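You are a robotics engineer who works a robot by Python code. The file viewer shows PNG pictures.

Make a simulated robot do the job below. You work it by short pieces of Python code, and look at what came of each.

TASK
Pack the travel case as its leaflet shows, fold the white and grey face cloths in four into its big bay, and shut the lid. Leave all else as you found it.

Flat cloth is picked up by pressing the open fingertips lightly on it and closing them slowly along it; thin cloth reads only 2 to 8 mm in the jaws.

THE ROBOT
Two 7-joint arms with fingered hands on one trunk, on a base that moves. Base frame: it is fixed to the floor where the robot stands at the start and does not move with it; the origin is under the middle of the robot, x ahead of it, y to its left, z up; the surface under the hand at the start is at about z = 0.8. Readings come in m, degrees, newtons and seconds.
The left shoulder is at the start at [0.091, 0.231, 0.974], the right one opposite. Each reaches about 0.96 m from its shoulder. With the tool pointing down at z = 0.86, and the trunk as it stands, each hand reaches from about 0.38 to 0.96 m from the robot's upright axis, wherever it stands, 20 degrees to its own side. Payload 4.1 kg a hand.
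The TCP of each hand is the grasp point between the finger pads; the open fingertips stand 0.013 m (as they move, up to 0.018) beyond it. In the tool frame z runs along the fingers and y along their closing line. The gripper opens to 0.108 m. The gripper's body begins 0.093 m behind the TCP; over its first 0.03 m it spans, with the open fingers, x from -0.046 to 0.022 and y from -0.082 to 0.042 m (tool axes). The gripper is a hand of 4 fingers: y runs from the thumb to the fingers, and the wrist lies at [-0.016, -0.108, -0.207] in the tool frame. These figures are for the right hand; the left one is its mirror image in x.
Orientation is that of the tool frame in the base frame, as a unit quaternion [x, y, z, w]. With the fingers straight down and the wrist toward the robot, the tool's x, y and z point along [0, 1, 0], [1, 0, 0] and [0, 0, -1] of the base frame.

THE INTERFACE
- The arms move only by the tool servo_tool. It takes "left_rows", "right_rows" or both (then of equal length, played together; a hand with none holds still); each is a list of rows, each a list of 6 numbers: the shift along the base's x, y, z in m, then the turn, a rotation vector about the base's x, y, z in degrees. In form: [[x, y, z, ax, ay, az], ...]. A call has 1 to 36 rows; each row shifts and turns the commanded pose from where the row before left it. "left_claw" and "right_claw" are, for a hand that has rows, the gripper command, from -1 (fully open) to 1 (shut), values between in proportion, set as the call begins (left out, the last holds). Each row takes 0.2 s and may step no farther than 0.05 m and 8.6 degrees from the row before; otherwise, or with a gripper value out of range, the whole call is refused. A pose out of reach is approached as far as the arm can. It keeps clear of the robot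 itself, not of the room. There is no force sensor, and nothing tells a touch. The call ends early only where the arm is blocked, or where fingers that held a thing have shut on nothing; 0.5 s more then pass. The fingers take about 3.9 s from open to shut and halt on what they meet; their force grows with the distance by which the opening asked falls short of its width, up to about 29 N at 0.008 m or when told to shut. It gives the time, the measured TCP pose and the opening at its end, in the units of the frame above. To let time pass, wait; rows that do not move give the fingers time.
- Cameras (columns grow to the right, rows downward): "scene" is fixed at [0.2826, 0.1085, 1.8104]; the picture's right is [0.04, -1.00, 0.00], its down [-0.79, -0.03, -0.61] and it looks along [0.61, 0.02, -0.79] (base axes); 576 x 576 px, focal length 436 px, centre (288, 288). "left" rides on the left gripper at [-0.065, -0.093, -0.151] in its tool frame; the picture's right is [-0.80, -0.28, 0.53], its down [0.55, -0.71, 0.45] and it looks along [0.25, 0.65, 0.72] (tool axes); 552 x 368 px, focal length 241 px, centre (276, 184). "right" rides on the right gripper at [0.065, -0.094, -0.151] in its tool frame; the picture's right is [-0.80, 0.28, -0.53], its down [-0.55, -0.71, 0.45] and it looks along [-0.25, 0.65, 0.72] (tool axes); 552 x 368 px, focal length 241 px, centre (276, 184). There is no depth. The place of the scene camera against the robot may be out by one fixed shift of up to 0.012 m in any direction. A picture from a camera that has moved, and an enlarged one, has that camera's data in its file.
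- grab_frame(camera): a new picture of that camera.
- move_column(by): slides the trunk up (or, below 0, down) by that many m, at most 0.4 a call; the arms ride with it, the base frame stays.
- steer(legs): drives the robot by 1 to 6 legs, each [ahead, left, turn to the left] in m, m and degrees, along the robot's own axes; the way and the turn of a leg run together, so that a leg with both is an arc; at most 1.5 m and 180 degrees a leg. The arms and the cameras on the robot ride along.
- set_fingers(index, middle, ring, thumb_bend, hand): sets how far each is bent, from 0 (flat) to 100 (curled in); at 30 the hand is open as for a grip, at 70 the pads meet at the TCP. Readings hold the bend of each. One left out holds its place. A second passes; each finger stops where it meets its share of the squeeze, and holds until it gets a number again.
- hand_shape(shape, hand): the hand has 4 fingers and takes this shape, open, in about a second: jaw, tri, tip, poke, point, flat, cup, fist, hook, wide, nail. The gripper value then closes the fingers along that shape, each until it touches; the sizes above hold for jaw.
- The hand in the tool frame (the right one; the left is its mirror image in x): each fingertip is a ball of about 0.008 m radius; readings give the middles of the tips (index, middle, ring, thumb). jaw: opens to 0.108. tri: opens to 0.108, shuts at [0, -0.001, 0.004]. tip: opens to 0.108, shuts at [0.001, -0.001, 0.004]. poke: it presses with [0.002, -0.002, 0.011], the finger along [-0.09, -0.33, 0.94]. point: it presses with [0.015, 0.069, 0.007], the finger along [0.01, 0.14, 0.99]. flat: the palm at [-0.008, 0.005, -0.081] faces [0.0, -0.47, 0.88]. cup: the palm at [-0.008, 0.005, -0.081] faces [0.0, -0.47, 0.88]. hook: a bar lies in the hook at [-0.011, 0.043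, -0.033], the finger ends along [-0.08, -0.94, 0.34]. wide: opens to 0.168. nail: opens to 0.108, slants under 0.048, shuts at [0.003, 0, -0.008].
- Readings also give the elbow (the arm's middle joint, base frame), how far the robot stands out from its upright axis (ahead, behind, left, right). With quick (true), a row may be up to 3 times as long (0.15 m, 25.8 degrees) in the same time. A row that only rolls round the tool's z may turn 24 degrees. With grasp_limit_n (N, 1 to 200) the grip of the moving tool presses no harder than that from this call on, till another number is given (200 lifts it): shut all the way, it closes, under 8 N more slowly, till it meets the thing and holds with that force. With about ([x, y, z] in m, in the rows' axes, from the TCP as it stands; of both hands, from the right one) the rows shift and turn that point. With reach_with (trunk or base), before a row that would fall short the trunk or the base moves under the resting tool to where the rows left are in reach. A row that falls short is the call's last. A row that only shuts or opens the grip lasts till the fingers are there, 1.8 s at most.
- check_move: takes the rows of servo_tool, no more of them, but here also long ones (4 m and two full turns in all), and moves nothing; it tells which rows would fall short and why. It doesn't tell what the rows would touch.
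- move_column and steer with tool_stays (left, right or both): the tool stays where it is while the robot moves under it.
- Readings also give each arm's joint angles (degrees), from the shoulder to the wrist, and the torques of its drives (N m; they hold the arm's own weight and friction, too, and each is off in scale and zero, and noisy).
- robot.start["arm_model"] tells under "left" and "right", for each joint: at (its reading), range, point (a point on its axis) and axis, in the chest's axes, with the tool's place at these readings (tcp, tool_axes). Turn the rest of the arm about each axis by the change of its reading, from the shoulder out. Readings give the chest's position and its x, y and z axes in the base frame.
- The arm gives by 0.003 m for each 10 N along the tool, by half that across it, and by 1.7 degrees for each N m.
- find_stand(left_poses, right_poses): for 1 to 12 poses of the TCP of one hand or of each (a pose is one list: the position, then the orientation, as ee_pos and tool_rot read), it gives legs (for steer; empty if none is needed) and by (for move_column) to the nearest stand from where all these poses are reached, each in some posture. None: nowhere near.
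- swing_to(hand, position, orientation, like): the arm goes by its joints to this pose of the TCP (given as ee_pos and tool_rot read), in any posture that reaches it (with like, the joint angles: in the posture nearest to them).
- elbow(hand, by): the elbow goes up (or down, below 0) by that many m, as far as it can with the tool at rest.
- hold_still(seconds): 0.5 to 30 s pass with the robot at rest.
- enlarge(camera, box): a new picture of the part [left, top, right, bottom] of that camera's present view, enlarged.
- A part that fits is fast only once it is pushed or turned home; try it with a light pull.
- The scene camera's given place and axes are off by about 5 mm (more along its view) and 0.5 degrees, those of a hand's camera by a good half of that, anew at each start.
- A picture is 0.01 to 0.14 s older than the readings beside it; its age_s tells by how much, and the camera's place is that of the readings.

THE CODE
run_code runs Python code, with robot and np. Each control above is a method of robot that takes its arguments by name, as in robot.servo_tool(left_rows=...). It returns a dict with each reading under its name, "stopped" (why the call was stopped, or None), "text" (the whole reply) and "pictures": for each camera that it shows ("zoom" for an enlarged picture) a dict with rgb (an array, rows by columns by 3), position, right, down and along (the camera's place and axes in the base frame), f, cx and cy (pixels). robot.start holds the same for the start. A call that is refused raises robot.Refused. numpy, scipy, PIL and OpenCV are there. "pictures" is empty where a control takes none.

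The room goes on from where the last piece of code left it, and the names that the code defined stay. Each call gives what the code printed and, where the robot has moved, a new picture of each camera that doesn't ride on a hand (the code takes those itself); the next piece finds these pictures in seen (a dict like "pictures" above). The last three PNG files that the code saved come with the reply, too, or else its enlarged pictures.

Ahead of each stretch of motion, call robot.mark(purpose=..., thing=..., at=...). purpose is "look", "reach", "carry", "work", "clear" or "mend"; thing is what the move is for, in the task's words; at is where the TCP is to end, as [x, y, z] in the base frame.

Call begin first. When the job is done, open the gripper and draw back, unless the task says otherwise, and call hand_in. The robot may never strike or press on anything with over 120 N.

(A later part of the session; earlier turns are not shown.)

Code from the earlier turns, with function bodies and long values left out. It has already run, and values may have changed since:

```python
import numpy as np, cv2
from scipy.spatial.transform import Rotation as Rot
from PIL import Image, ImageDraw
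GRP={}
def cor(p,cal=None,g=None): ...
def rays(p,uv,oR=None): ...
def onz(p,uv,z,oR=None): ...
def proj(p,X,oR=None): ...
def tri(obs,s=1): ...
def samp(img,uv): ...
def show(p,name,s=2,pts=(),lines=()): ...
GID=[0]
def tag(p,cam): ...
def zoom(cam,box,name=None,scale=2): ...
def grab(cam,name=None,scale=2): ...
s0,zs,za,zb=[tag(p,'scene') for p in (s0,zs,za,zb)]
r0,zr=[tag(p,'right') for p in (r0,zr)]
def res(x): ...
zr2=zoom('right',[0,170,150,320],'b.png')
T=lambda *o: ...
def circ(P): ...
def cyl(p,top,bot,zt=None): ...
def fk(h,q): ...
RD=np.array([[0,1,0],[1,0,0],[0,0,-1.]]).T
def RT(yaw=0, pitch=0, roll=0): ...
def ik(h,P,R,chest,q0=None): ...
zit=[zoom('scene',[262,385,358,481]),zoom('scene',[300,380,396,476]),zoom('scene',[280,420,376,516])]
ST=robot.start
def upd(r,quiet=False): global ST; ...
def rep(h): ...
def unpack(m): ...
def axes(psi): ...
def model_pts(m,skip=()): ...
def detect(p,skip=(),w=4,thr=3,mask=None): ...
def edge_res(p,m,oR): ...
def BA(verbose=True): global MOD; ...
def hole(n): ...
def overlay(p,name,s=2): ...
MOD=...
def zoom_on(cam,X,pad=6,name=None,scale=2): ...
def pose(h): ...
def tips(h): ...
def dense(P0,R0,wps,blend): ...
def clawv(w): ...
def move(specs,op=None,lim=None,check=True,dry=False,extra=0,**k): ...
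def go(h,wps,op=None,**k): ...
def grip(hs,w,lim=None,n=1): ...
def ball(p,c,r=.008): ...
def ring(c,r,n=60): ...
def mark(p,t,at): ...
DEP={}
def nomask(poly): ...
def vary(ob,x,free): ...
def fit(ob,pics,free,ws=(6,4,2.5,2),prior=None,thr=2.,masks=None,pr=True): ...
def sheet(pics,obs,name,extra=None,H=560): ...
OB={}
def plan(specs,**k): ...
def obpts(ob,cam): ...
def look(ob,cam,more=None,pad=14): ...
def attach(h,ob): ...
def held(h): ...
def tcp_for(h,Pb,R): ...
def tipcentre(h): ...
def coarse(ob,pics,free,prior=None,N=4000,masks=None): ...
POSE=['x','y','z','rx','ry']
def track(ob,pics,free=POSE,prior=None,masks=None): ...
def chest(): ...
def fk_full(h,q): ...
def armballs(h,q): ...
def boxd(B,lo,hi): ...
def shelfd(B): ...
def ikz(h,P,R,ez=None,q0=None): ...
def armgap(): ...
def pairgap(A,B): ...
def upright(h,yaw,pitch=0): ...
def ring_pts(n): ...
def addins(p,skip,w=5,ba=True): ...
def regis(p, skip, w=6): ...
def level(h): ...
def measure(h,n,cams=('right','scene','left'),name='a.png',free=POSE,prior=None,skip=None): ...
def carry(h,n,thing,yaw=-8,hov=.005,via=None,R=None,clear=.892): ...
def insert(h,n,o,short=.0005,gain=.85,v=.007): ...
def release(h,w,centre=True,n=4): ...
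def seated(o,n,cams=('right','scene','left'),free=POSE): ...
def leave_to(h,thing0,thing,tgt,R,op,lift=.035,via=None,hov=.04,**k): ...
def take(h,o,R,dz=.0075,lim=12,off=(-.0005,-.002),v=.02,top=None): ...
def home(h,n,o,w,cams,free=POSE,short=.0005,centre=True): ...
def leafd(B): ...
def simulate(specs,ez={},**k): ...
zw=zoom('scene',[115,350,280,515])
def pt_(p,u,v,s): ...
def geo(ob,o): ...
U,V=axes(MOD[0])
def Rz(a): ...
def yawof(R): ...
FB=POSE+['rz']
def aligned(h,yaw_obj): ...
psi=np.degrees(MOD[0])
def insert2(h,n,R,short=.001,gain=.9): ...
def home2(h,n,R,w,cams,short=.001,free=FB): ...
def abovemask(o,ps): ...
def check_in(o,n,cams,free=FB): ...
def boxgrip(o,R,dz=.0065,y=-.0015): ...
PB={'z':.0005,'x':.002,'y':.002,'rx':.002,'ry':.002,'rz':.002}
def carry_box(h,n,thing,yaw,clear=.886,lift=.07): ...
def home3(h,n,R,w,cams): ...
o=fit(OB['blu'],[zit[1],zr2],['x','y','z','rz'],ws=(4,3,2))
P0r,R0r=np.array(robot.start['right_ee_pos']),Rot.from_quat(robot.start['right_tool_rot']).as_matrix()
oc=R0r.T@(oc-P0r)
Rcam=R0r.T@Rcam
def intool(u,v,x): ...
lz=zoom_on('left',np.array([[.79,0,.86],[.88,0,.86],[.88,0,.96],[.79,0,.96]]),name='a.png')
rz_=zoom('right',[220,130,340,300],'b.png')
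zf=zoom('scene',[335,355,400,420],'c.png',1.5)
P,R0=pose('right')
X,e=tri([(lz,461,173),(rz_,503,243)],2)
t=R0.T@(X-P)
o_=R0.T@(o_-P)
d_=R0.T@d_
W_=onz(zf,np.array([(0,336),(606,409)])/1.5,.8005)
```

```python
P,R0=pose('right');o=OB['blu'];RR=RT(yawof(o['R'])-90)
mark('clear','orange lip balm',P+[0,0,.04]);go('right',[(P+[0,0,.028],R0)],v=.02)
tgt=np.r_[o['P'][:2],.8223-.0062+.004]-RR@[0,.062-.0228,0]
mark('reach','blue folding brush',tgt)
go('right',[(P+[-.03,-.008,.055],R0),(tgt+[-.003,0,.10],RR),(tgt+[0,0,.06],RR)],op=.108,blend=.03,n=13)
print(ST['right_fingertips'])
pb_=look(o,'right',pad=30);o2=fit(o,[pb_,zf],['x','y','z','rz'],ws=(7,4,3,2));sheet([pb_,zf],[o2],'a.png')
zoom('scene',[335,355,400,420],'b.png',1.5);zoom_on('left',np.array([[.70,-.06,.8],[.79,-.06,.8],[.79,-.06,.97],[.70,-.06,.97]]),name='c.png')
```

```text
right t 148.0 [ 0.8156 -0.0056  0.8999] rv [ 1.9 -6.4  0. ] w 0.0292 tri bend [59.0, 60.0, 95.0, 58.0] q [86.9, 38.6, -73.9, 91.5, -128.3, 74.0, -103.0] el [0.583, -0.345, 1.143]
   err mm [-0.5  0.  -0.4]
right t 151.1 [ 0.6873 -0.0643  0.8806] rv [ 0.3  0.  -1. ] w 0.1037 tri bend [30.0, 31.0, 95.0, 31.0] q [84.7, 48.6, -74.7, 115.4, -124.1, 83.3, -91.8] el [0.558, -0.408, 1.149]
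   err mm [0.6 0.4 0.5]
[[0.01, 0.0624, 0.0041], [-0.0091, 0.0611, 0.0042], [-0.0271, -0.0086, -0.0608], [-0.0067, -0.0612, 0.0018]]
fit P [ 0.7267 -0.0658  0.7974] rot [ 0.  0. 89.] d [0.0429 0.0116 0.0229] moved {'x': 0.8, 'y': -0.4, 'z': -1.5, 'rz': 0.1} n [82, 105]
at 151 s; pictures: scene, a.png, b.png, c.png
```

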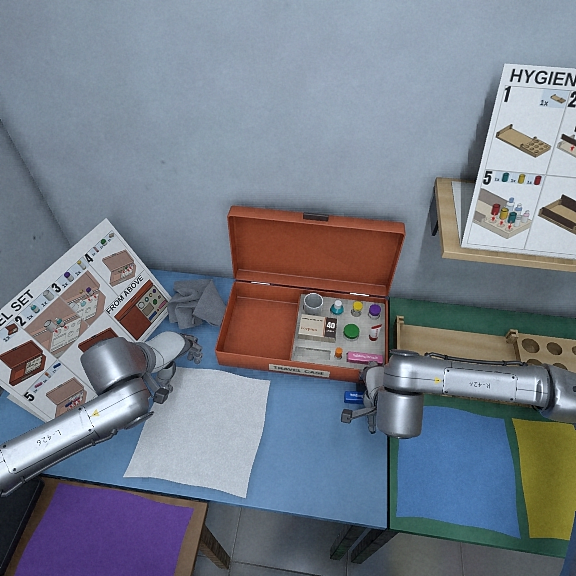

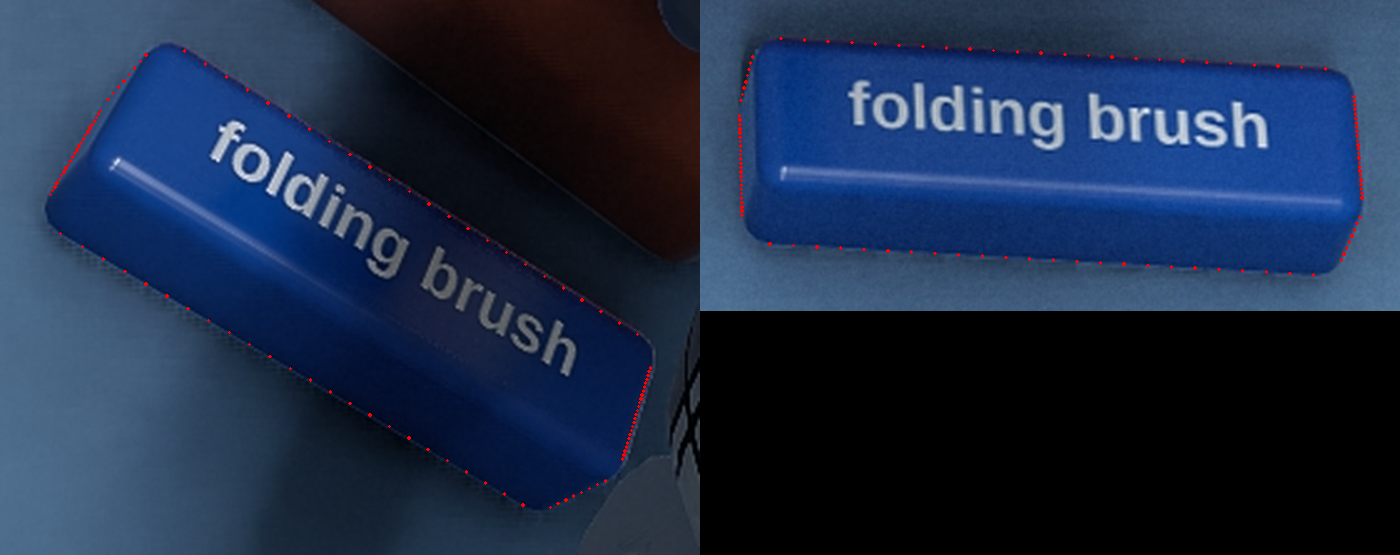

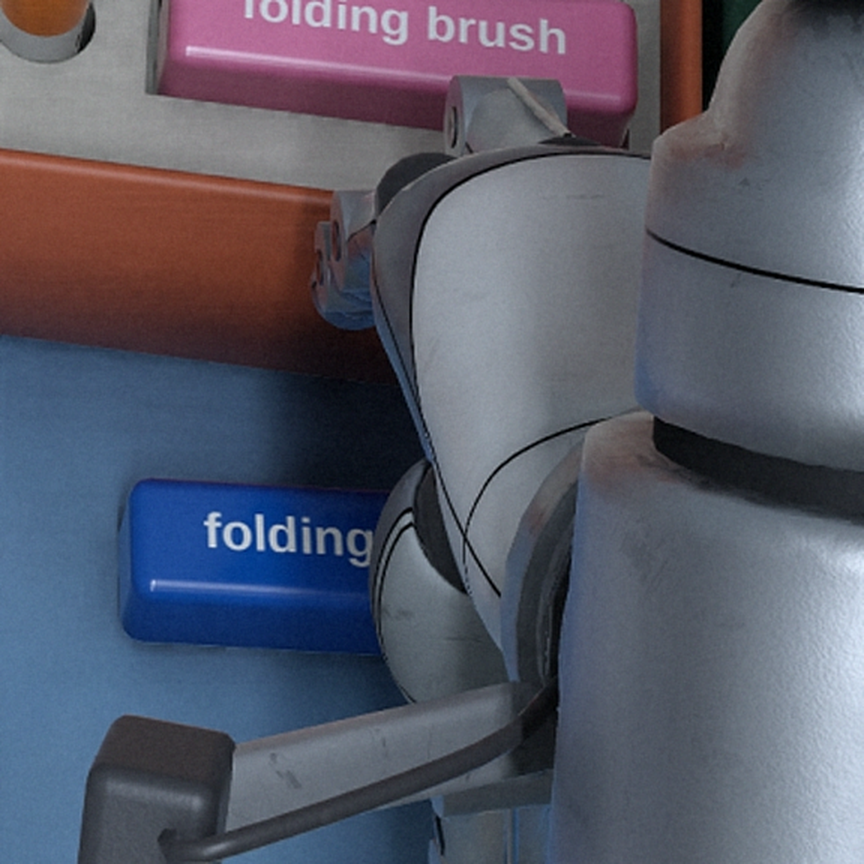

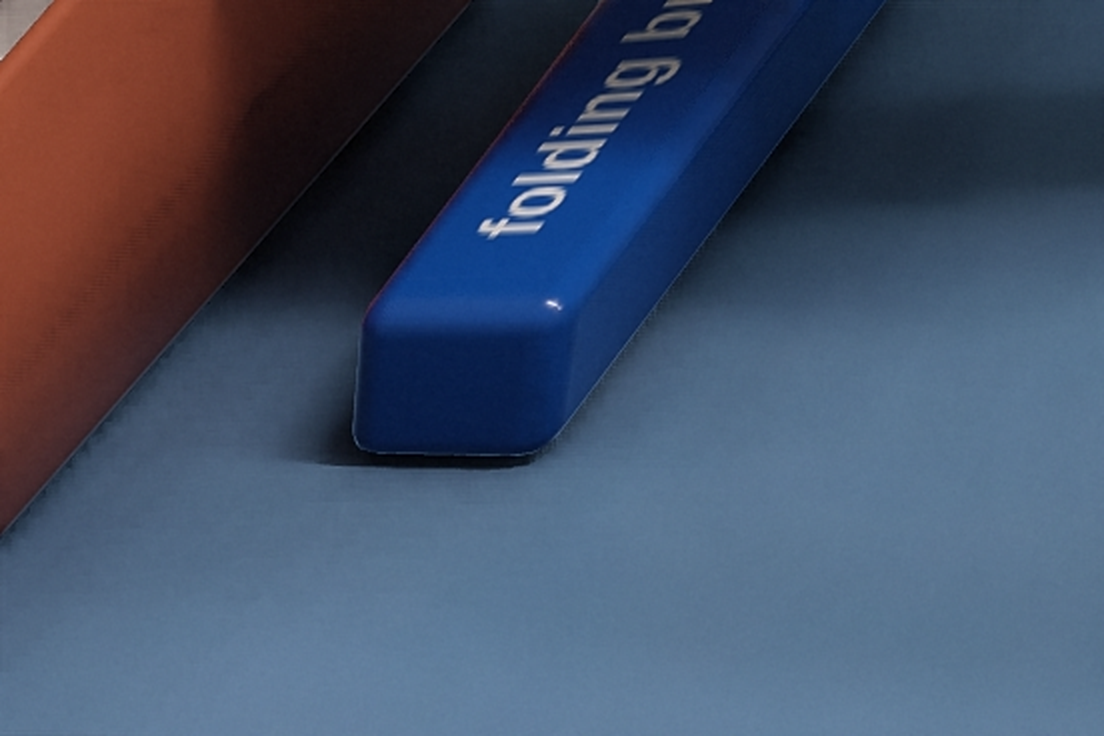

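```python
o=OB['blu'];tgt=np.array([.6862,-.0648,.8195])
go('right',[(tgt,RR)],v=.015)
grip('right',0,lim=10,n=1)
if ST['right_grip_width']>.03: grip('right',0,n=8)
o=dict(o);P,R0=pose('right');o['P']=np.r_[P[:2]+[-.001,0],.799]
ps=[look(o,'right',pad=24),look(o,'left'),look(o,'scene')];o=track(o,ps,FB,prior=dict(PB,z=.001,x=.003,rz=.003));sheet(ps,[o],'a.png');attach('right',o)
```

```text
right t 152.6 [ 0.6854 -0.0652  0.819 ] rv [-0.2  0.1 -0.9] w 0.1037 tri bend [30.0, 31.0, 95.0, 31.0] q [79.9, 46.0, -78.5, 114.6, -131.2, 81.3, -89.4] el [0.562, -0.402, 1.112]
   err mm [-0.8 -0.4 -0.5]
right t 156.5 [ 0.6854 -0.0651  0.8194] rv [-0.2  0.1 -1. ] w 0.0177 tri bend [66.0, 66.0, 98.0, 59.0] q [80.0, 46.0, -78.5, 114.6, -131.2, 81.3, -89.3] el [0.562, -0.402, 1.113]
   tips [[0.0091, 0.0128, 0.0053], [-0.0096, 0.0131, 0.0038], [-0.0269, -0.0075, -0.0652], [-0.0007, -0.0219, 0.003]]
fit P [ 0.682  -0.0653  0.7983] rot [ 0.2 -1.9 90.5] d [0.0429 0.0116 0.0229] moved {'x': -0.0, 'y': 0.1, 'z': -0.3, 'rx': 0.4, 'ry': 0.0, 'rz': 0.1} n [55, 46, 70]
at 157 s; pictures: scene, a.png
```

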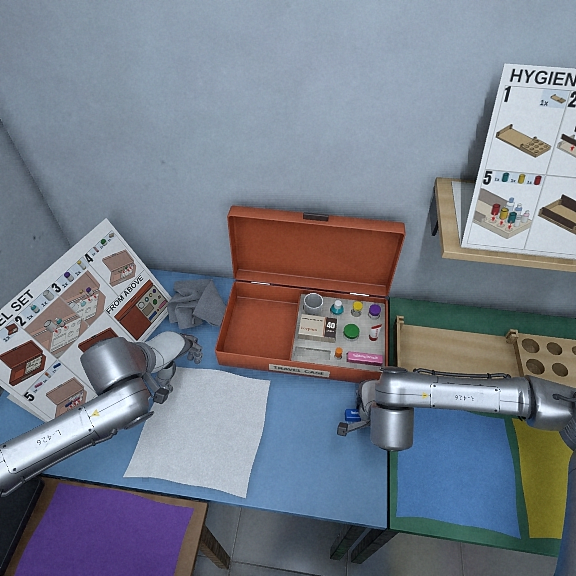

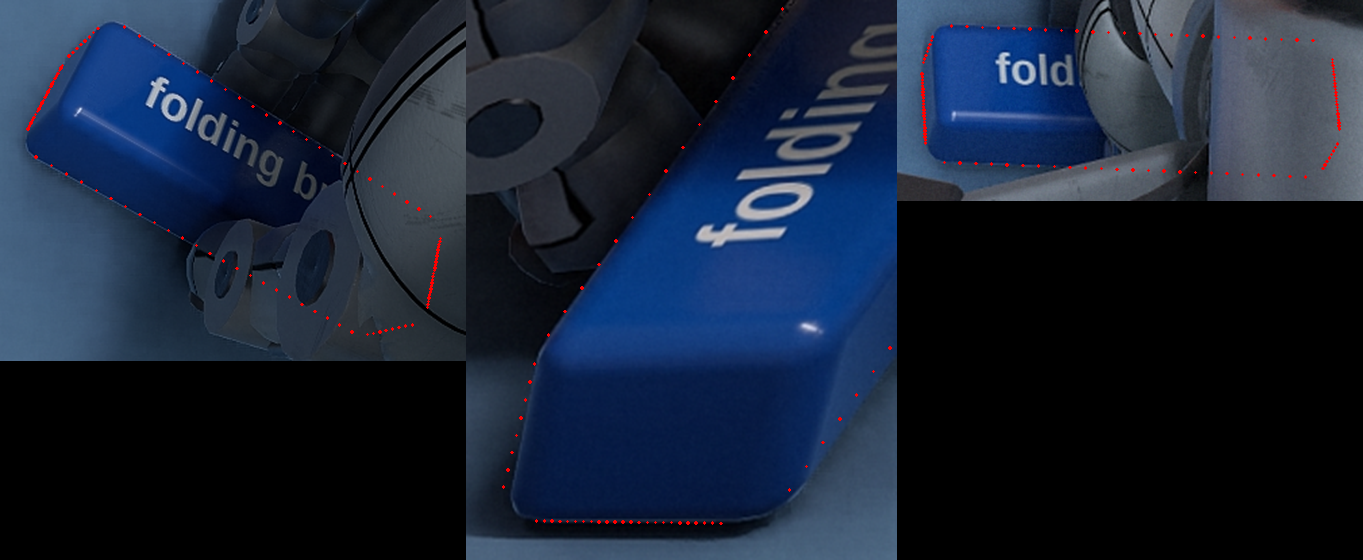

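```python
carry_box('right','blu','blue folding brush',psi+90,clear=.889)
GRP.pop(('left',GID[0]),None)
o=measure('right','blu',free=FB,prior=dict(PB,z=.001))
```

```text
[-1.5147  1.2352 -7.356 ]
right t 158.8 [0.8272 0.0576 0.875 ] rv [-1.4  1.2 -7.5] w 0.0177 tri bend [66.0, 66.0, 100.0, 59.0] q [90.0, 24.4, -75.7, 72.5, -122.5, 79.3, -103.6] el [0.6, -0.249, 1.135]
   err mm [0.8 0.5 0. ]
shelf 0.113 armgap 0.151
fit P [0.8224 0.0573 0.8548] rot [ 0.8  2.5 83.4] d [0.0429 0.0116 0.0229] moved {'x': -0.2, 'y': -0.1, 'z': -0.4, 'rx': -0.6, 'ry': 3.0, 'rz': -0.6} n [56, 52, 84]
offset mm [-0.2  0.4  5.8] tilt deg [2.2 0.9] yaw 83.5
at 159 s; pictures: scene, a.png
```

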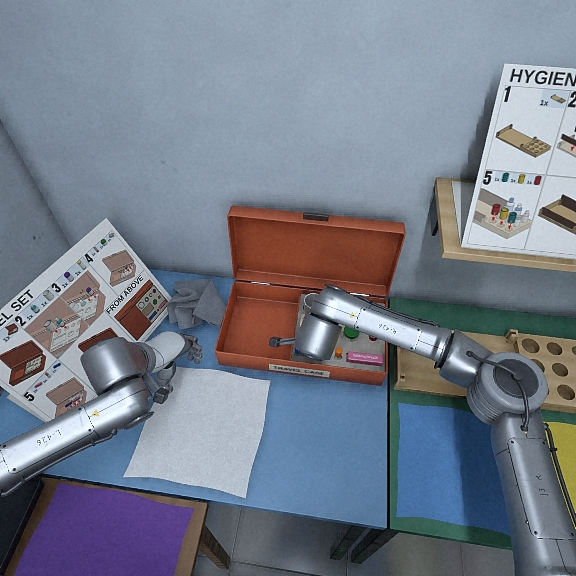

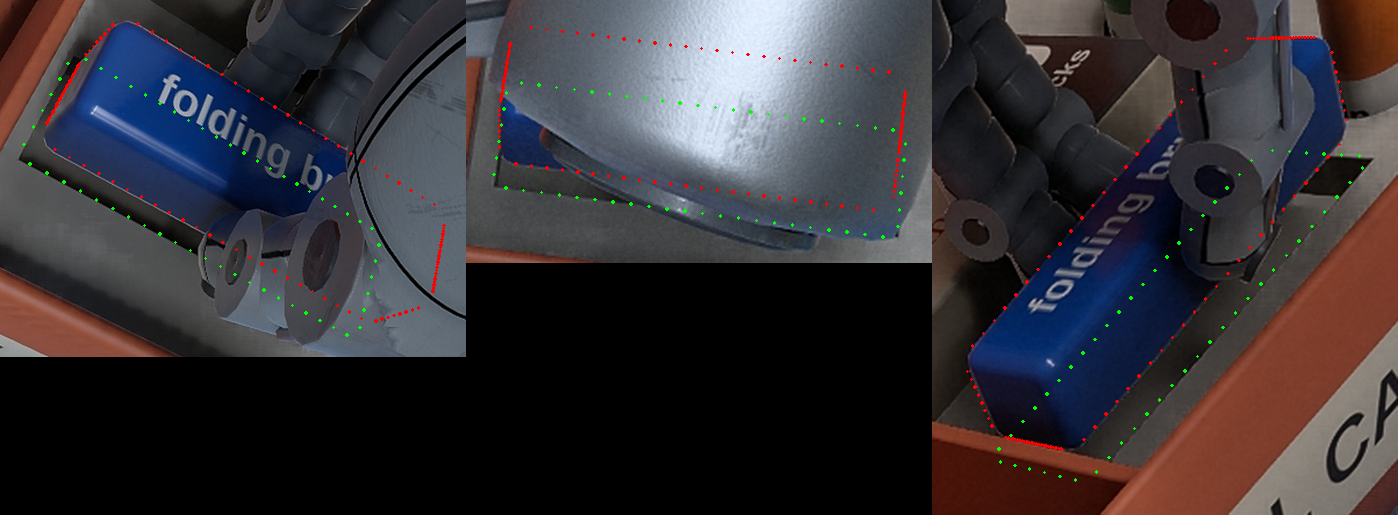

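```python
home3('right','blu',aligned('right',psi+90),.032,('right','left'))
zoom_on('left',np.array([[.79,.1,.85],[.88,.1,.85],[.88,0,.92],[.79,0,.92]]),name='b.png')
```

```text
short 0.0010230422782610323
right t 160.3 [0.8258 0.0567 0.8654] rv [-0.4 -1.7 -7. ] w 0.0167 tri bend [66.0, 67.0, 100.0, 58.0] q [89.1, 25.2, -76.8, 75.5, -125.7, 77.7, -100.2] el [0.6, -0.256, 1.13]
fit P [0.8216 0.0557 0.8447] rot [-1.4  0.5 84.8] d [0.0429 0.0116 0.0229] moved {'x': -0.1, 'y': -0.7, 'z': 0.2, 'rx': -0.4, 'ry': -0.3, 'rz': -0.4} n [9, 43]
blu offset from seat mm [-0.9 -1.2  4.5] tilt [-0.5  1.3] yaw 84.8
right t 161.6 [0.8209 0.0579 0.8643] rv [-0.4 -1.4 -6.9] w 0.0323 tri bend [58.0, 65.0, 97.0, 57.0] q [89.1, 25.2, -76.9, 76.2, -125.5, 78.0, -99.8] el [0.6, -0.256, 1.13]
   tips [[0.0103, 0.0244, 0.004], [-0.0102, 0.0173, 0.0008], [-0.0273, -0.0079, -0.0629], [-0.0012, -0.024, 0.0017]]
fit P [0.8219 0.0571 0.8423] rot [ 0.  -2.1 88.5] d [0.0429 0.0116 0.0229] moved {'x': -0.1, 'y': 0.5, 'z': 0.9, 'rx': 0.9, 'ry': -0.5, 'rz': 0.9} n [23, 39]
blu offset from seat mm [-0.7  0.2  2.1] tilt [-1.3 -1.3] yaw 88.6
at 162 s; pictures: scene, a.png, b.png
```

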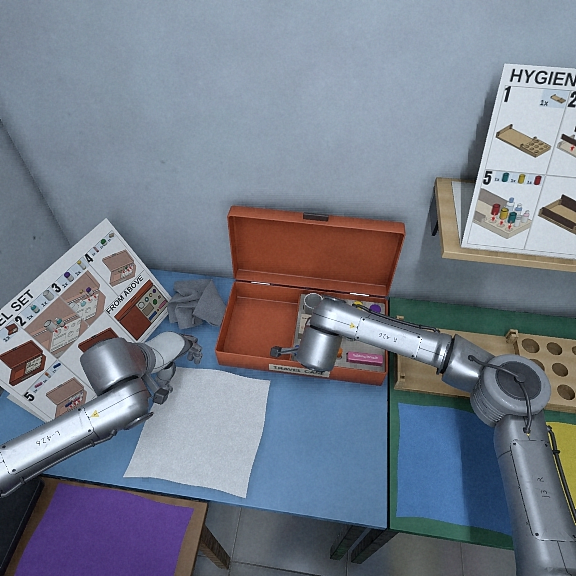

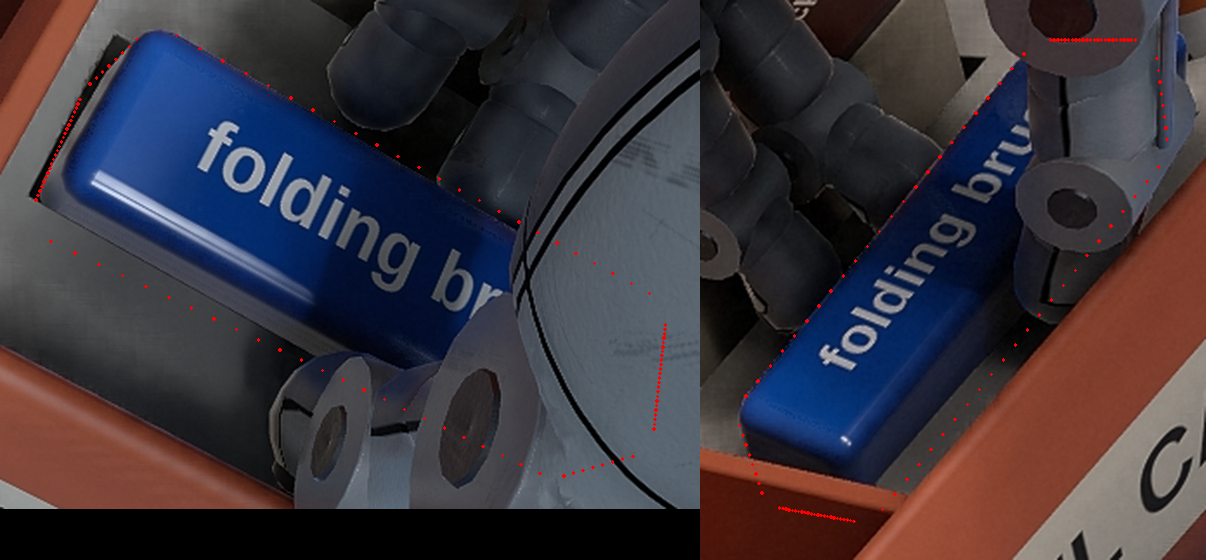

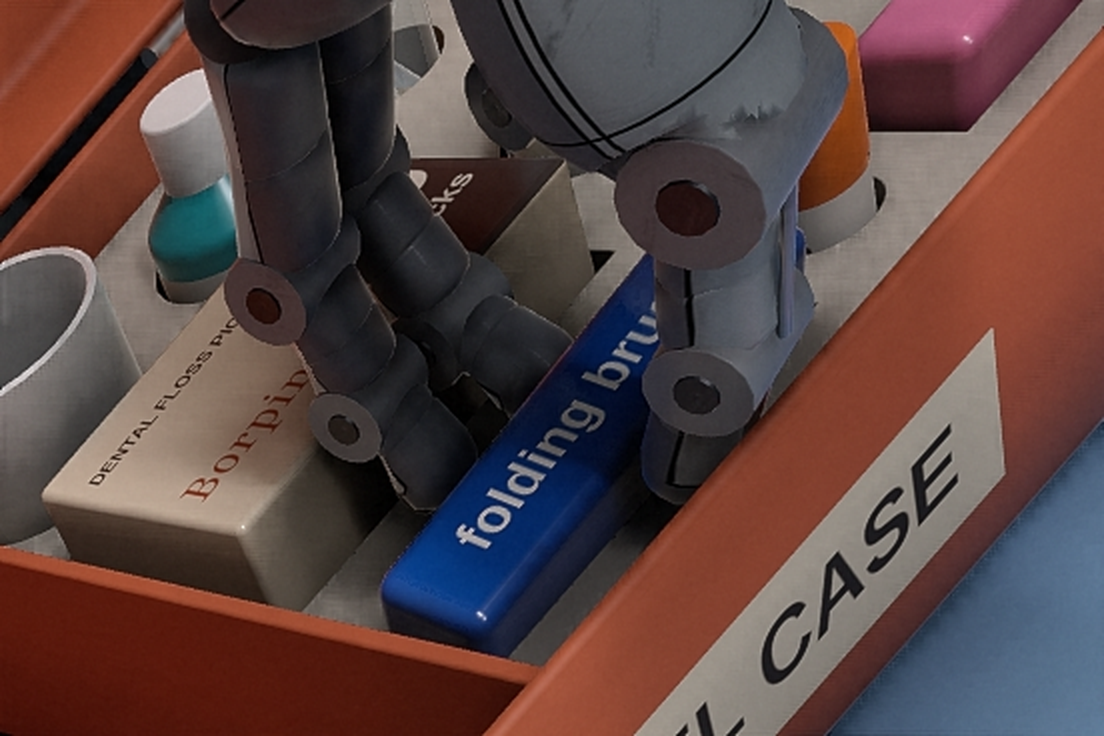

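```python
P,R0=pose('right');mark('clear','blue folding brush',P+[0,0,.04])
r=upd(robot.servo_tool(right_rows=[[0,0,.003,0,0,0]]*3+[[0,0,.006,0,0,0],[0,0,.01,0,0,0],[0,0,.015,0,0,0]]));rep('right');print(ST['right_fingertips'])
o=dict(OB['blu']);o['P']=hole('blu')-[0,0,DEP['blu']];o['R']=Rz(psi+90);OB['blu']=check_in(o,'blu',('right','left'))
zoom_on('left',np.array([[.79,.1,.85],[.88,.1,.85],[.88,0,.92],[.79,0,.92]]),name='b.png');zoom('right',[100,130,330,300],'c.png')
```

```text
right t 163.4 [0.8227 0.0573 0.9011] rv [-0.4 -1.1 -7. ] w 0.0384 tri bend [58.0, 52.0, 95.0, 54.0] q [91.3, 26.4, -74.4, 76.5, -123.2, 80.6, -102.0] el [0.599, -0.259, 1.147]
[[0.0097, 0.0228, 0.0045], [-0.0084, 0.031, 0.0056], [-0.0269, -0.0082, -0.0599], [-0.0017, -0.0278, 0.0024]]
fit P [0.8217 0.0568 0.8389] rot [-0.1  0.4 84. ] d [0.0429 0.0116 0.0229] moved {'x': 0.0, 'y': -0.2, 'z': -0.3, 'rx': -0.4, 'ry': 0.8, 'rz': -0.7} n [36, 43]
blu offset from seat mm [-0.9 -0.1 -1.3] tilt [0.2 0.3] yaw 84.0
at 164 s; pictures: scene, a.png, b.png, c.png
```

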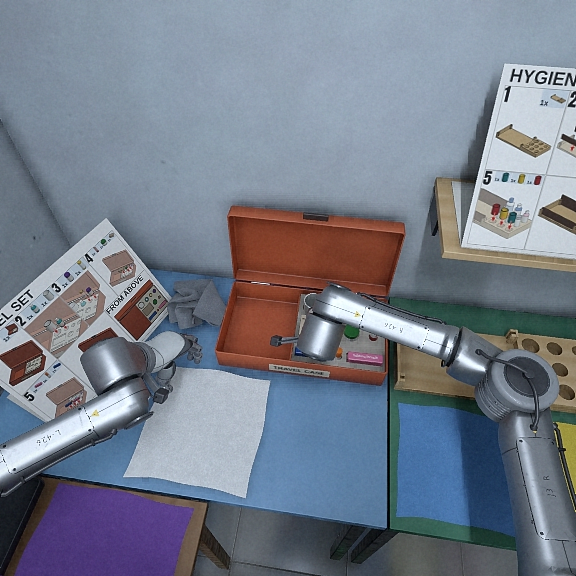

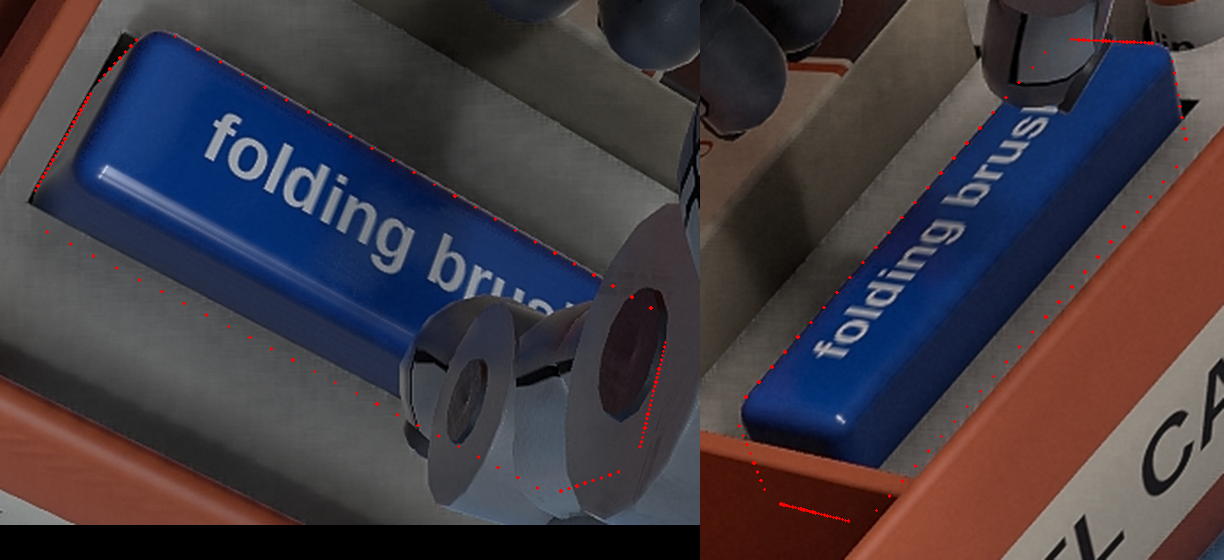

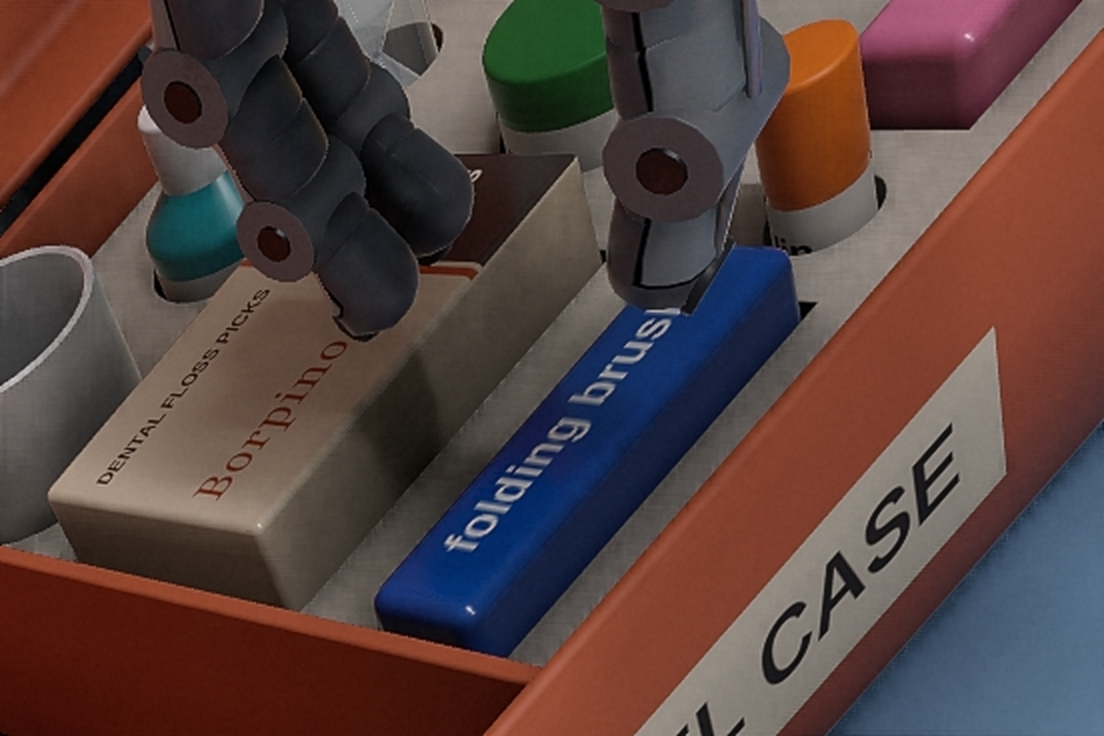

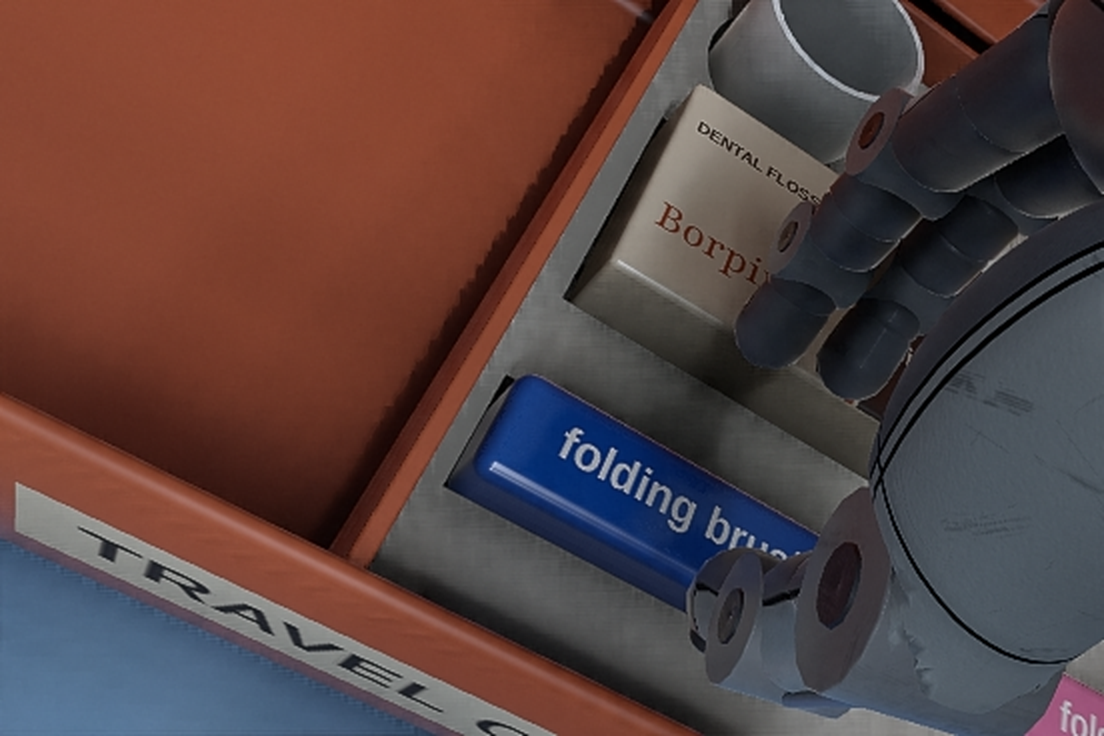

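```python
def cloth_mask(p,kind='white'):
    im=cv2.GaussianBlur(np.asarray(p['rgb']).astype(np.float32),(0,0),1.);r,g,b=im[...,0],im[...,1],im[...,2]
    return ((b-r)<.33*b)&((r-b)<.12*r)&(abs(g-(r+b)/2)<.08*g)&(g>(110 if kind=='white' else 45))
def topview(p,z,box,res=.0005):
    # box in the case frame: u0,u1,v0,v1; picture has u up and v to the left
    u0,u1,v0,v1=box;U,V=axes(MOD[0]);uu=np.arange(u1,u0,-res);vv=np.arange(v1,v0,-res);A,B=np.meshgrid(uu,vv,indexing='ij')
    X=np.concatenate([A[...,None]*U+B[...,None]*V,np.full(A.shape+(1,),z)],-1);uv=proj(p,X).astype(np.float32)-.5
    return cv2.remap(np.asarray(p['rgb']).astype('uint8'),uv[...,0],uv[...,1],cv2.INTER_CUBIC)
def W(u,v,z): 
    U,V=axes(MOD[0]);return np.r_[u*U+v*V,z]
def UVZ(X):
    U,V=axes(MOD[0]);X=np.asarray(X);return np.stack([X[...,:2]@U,X[...,:2]@V,X[...,2]],-1)
def plan_view(p,z,box,name,res=.0004,pts=()):
    im=Image.fromarray(topview(p,z,box,res));d=ImageDraw.Draw(im);u0,u1,v0,v1=box
    for u in np.arange(np.ceil(u0/.05)*.05,u1,.05):
        d.text((2,(u1-u)/res-5),'%.2f'%u,fill='yellow')
        for v in np.arange(np.ceil(v0/.05)*.05,v1,.05):
            x,y=(v1-v)/res,(u1-u)/res;d.line([x-4,y,x+4,y],fill='red');d.line([x,y-4,x,y+4],fill='red')
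    for v in np.arange(np.ceil(v0/.05)*.05,v1,.05): d.text(((v1-v)/res-10,2),'%.2f'%v,fill='yellow')
    for u,v in pts: x,y=(v1-v)/res,(u1-u)/res;d.ellipse([x-3,y-3,x+3,y+3],outline='lime')
    im.save(name)
def scene_on(box,z=.805):
    u0,u1,v0,v1=box;return zoom_on('scene',np.array([W(u,v,z) for u in(u0,u1) for v in(v0,v1)]),pad=1)
plan_view(zw,.8035,(.43,.81,.18,.56),'a.png')
print('bay',UVZ(onz(zb,np.array([(92,838),(186,486),(468,884),(523,535)])/2,.8675)), 'floor',UVZ(onz(zb,np.array([(194,558),(510,596)])/2,.8035)))
print('wall foot',UVZ(W_))
```

```text
bay [[0.7764 0.3716 0.8675]
 [0.9888 0.3732 0.8675]
 [0.7779 0.1946 0.8675]
 [0.9826 0.1946 0.8675]] floor [[0.9894 0.3746 0.8035]
 [0.9893 0.2006 0.8035]]
wall foot [[ 0.7711  0.0775  0.8005]
 [ 0.7726 -0.0358  0.8005]]
at 164 s; pictures: a.png
```

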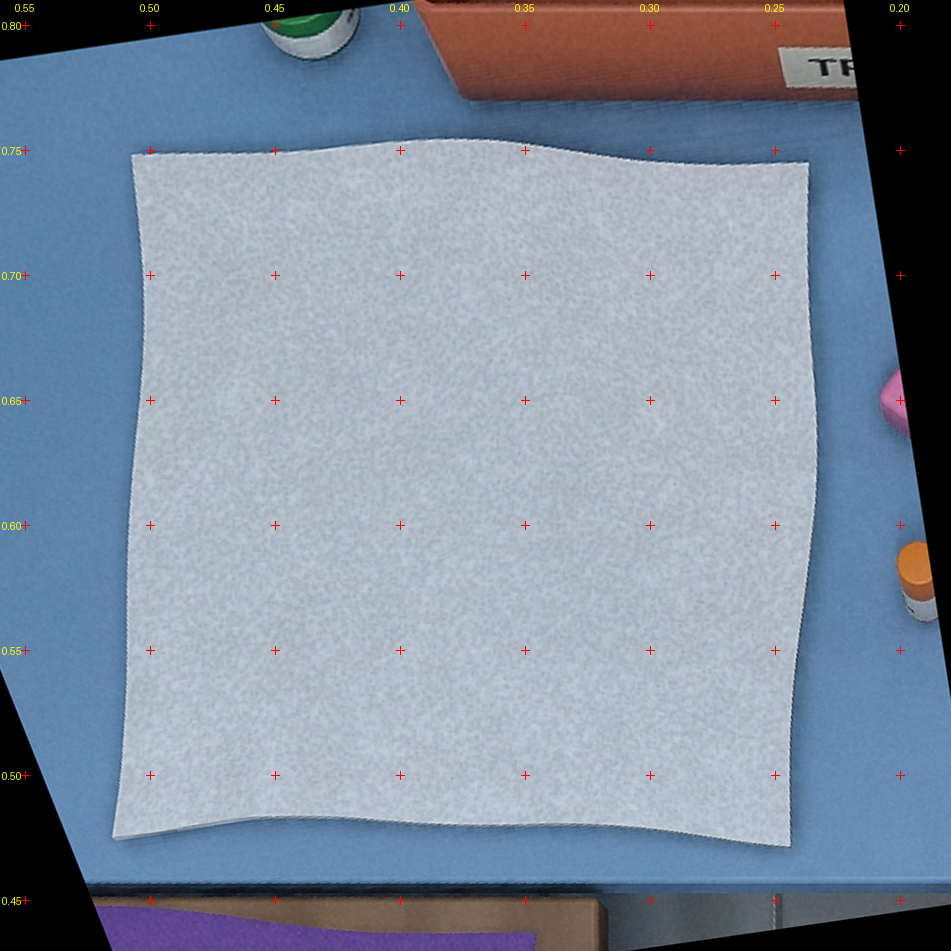

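```python
psi=np.degrees(MOD[0]);s2=np.sqrt(.5)
Cw=dict(TL=np.array([.748,.507]),TR=np.array([.745,.2365]),BR=np.array([.4715,.244]),BL=np.array([.4755,.515]))
dR=np.array([s2,s2]);dL=np.array([s2,-s2]);RR=RT(psi+45,0);RL=RT(psi-45,0)
def RTp(yaw,pitch=0,roll=0):
    # pitch about the hand's own x: >0 fingers point along tool +y ; roll about the closing line
    return Rz(yaw)@Rot.from_euler('x',roll,degrees=True).as_matrix()@Rot.from_euler('y',-pitch,degrees=True).as_matrix()@RD
RR=RTp(psi+45,1.5);RL=RTp(psi-45,1.5)
gR=Cw['BR']+.034*dR;gL=Cw['BL']+.034*dL
P,R0=pose('right')
sp={'right':[(P+[-.03,.01,.02],R0),(W(gR[0]+.02,gR[1]-.01,.89),RR),(W(*gR,.835),RR)],'left':[(W(gL[0]+.02,gL[1]-.01,.89),RL),(W(*gL,.835),RL)]}
simulate(sp,blend=.03);move(sp,blend=.03,dry=True)
```

```text
left n 11 ikerr 0.0 shelf 0.513 leaf 0.16 lowest 0.956 q [ 56. 113. -81. 131. 119. -26. -41.]
right n 11 ikerr 0.0 shelf 0.116 leaf 0.365 lowest 0.956 q [  91.   10.  -78.  108. -131.   77.  -99.]
arms gap 0.14
11 every row is in reach
left fingertips at the last pose, as now bent (base frame): [[0.565, 0.399, 0.832], [0.58, 0.411, 0.831], [0.563, 0.461, 0.895], [0.525, 0.471, 0.831]]
right fingertips at the last pose, as now bent (base frame): [[0.532, 0.238, 0.832], [0.547, 0.225, 0.831], [0.53, 0.188, 0.895], [0.502, 0.197, 0.831]]
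at 164 s; pictures: scene
```

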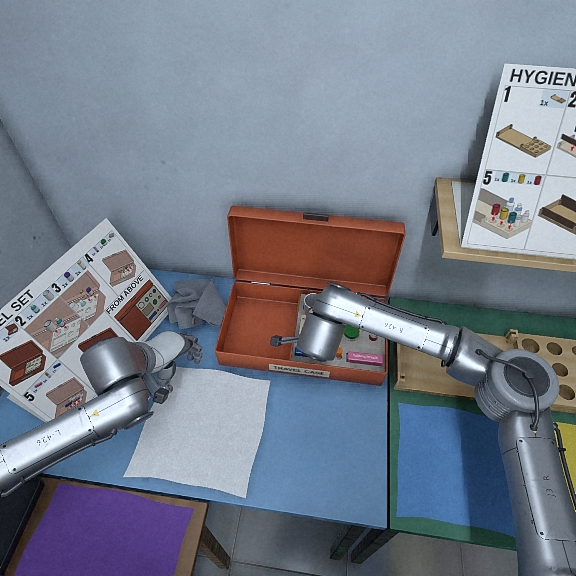

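```python
mark('reach','white face cloth',W(*gR,.813))
move(sp,blend=.03,op={'left':.036,'right':.036})
zins=zoom('scene',[289,285,389,385],'a.png',1.6)
for h in('left','right'): print(h,UVZ(tips(h)[[0,1,3]]))
def cloth_cams(name,box=(200,150,350,310),s=1.2):
    a=zoom('left',[552-box[2],box[1],552-box[0],box[3]]);b=zoom('right',list(box))
    im=Image.fromarray(np.concatenate([a['rgb'],b['rgb']],1).astype('uint8'));im.resize((int(im.width*s),int(im.height*s)),Image.LANCZOS).save(name);return a,b
cloth_cams('b.png',(130,170,350,330));
```

```text
right t 166.2 [0.5204 0.2156 0.8345] rv [ 0.6 -1.4 39.1] w 0.0371 tri bend [57.0, 57.0, 95.0, 56.0] q [90.7, 10.4, -78.6, 108.0, -131.5, 77.0, -98.1] el [0.593, -0.159, 1.111]
   err mm [-0.1  0.1 -0.5]
left t 166.2 [0.5474 0.4367 0.8347] rv [ -0.8  -1.7 -50.8] w 0.0357 tri bend [57.0, 57.0, 95.0, 57.0] q [56.5, 113.5, -81.3, 131.8, 119.8, -25.1, -41.4] el [0.209, 0.6, 1.2341]
   err mm [-0.1 -0.2 -0.3]
left [[0.5113 0.4661 0.8318]
 [0.5248 0.4795 0.8317]
 [0.4816 0.5108 0.8308]]
right [[0.5061 0.2932 0.8315]
 [0.5207 0.28   0.8308]
 [0.4784 0.2486 0.8309]]
at 166 s; pictures: scene, a.png, b.png
```

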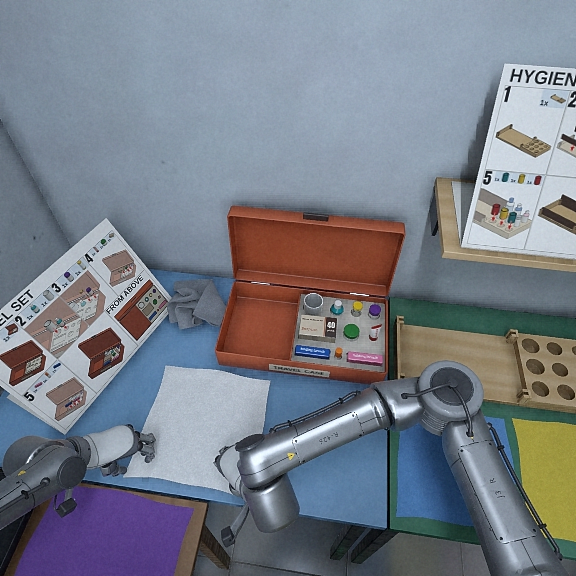

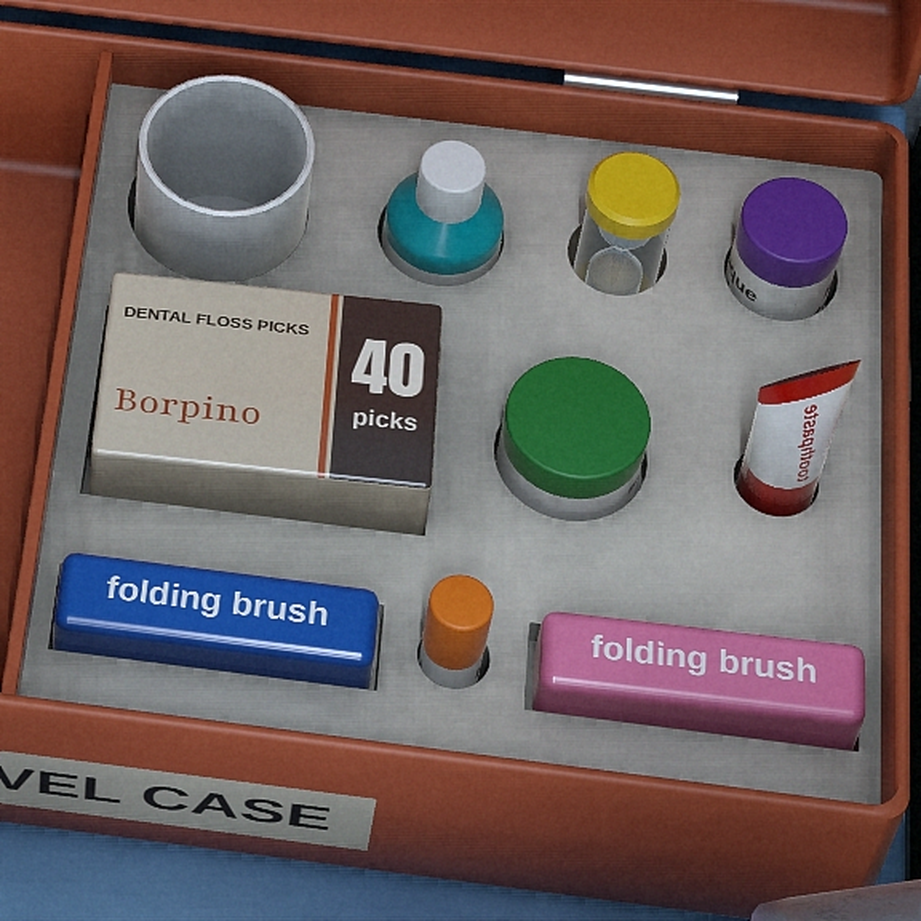

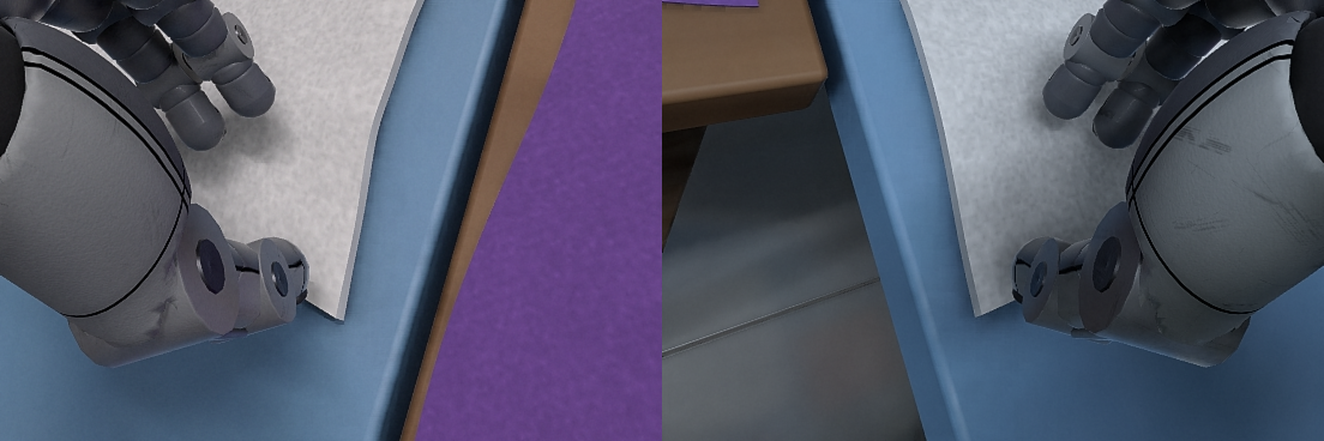

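```python
gR=Cw['BR']+.036*dR+[-.001,.001];gL=Cw['BL']+.036*dL+[0,-.001]
tq0={h:np.array(ST[h+'_joint torques']) for h in('left','right')}
move({'right':[(W(*gR,.8125),RR)],'left':[(W(*gL,.8135),RL)]},v=.008)
for h in('left','right'): print(h,UVZ(tips(h)[[0,1,3]]),ST[h+'_fingertips'],np.array(ST[h+'_joint torques'])-tq0[h])
cloth_cams('b.png',(190,190,310,300));
```

```text
right t 167.6 [0.5211 0.2179 0.8148] rv [ 0.6 -1.4 39.1] w 0.0377 tri bend [57.0, 57.0, 95.0, 56.0] q [89.3, 9.4, -80.4, 106.8, -133.5, 75.9, -97.6] el [0.592, -0.155, 1.099]
   err mm [-0.1  0.   2.3]
left t 167.6 [0.5487 0.4346 0.8154] rv [ -0.4  -1.3 -50.8] w 0.0364 tri bend [57.0, 57.0, 95.0, 56.0] q [54.4, 111.4, -82.2, 131.7, 114.9, -22.5, -38.8] el [0.22, 0.603, 1.226]
   err mm [0.1 0.3 1.9]
left [[0.5128 0.4642 0.8122]
 [0.525  0.4772 0.8119]
 [0.4831 0.5089 0.8117]] [[-0.0091, 0.0257, 0.0037], [0.0087, 0.0252, 0.0041], [0.0275, -0.007, -0.0591], [0.0016, -0.0269, 0.0031]] [-0.41 -0.66 -1.47  0.38  0.05 -0.28 -0.08]
right [[0.5071 0.2946 0.811 ]
 [0.5211 0.2824 0.8111]
 [0.4789 0.2509 0.8112]] [[0.0091, 0.0249, 0.0045], [-0.0094, 0.0262, 0.0044], [-0.0269, -0.0082, -0.0599], [-0.0018, -0.0259, 0.0029]] [-1.04 -0.02 -2.34  0.69  0.21 -0.01 -0.03]
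at 168 s; pictures: scene, b.png
```

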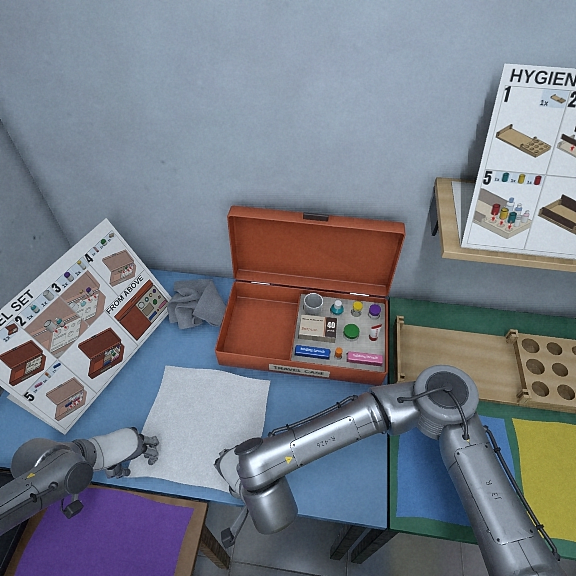

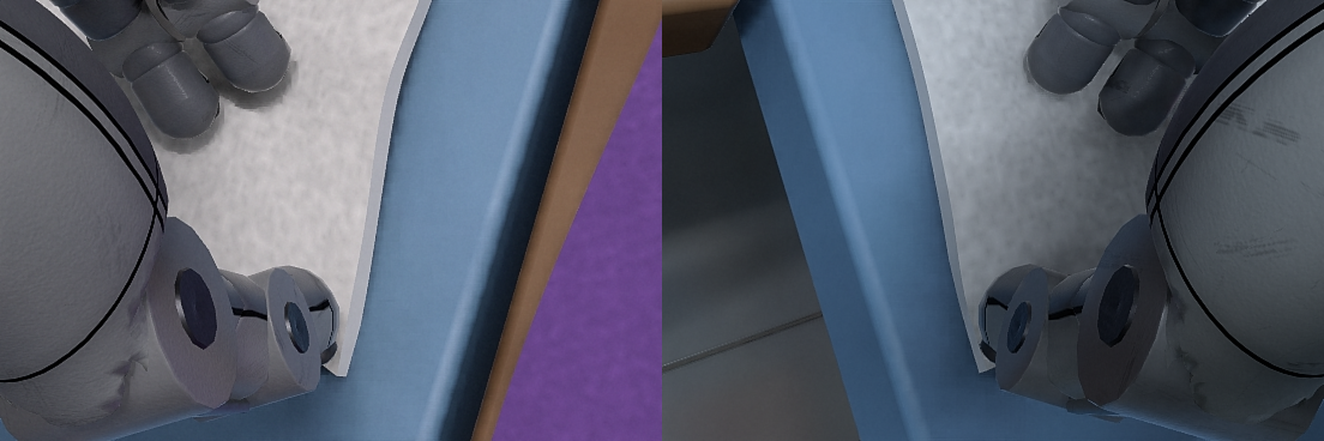

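```python
def pinch(hs,ease=.015,n=6,lim=25,wait=5,dz=0.):
    a={}
    for h in hs:
        y=pose(h)[1][:,1].copy();y[2]=0;y/=np.linalg.norm(y);e=ease[h] if isinstance(ease,dict) else ease
        a[h+'_rows']=[[float(y[0]*e/n),float(y[1]*e/n),dz/n,0,0,0]]*n+[[0]*6]*wait;a[h+'_claw']=1
    upd(robot.servo_tool(grasp_limit_n=lim,**a))
    for h in hs: rep(h);print('   uvz',UVZ(pose(h)[0]),ST[h+'_fingertips'])
mark('work','white face cloth',pose('right')[0])
pinch(['left','right'])
cloth_cams('b.png',(190,190,310,300));
```

```text
left t 170.3 [0.5587 0.4235 0.8154] rv [ -0.4  -1.4 -51. ] w 0.0 tri bend [70.0, 74.0, 98.0, 70.0] q [54.3, 109.8, -81.6, 132.3, 109.8, -22.1, -33.1] el [0.229, 0.604, 1.22]
   uvz [0.5121 0.4788 0.8154] [[-0.0102, 0.0017, 0.0042], [0.0104, -0.0059, 0.001], [0.0272, -0.0073, -0.0632], [-0.0021, -0.0035, 0.0027]]
right t 170.3 [0.5329 0.228  0.8155] rv [ 0.6 -1.4 39.1] w 0.0 tri bend [69.0, 71.0, 98.0, 68.0] q [89.6, 8.9, -80.2, 103.8, -132.8, 74.3, -99.5] el [0.591, -0.152, 1.1]
   uvz [0.5066 0.2817 0.8155] [[0.0089, 0.0033, 0.0038], [-0.0092, 0.004, 0.0047], [-0.0276, -0.008, -0.0639], [0.0005, -0.0129, 0.0045]]
at 171 s; pictures: scene, b.png
```

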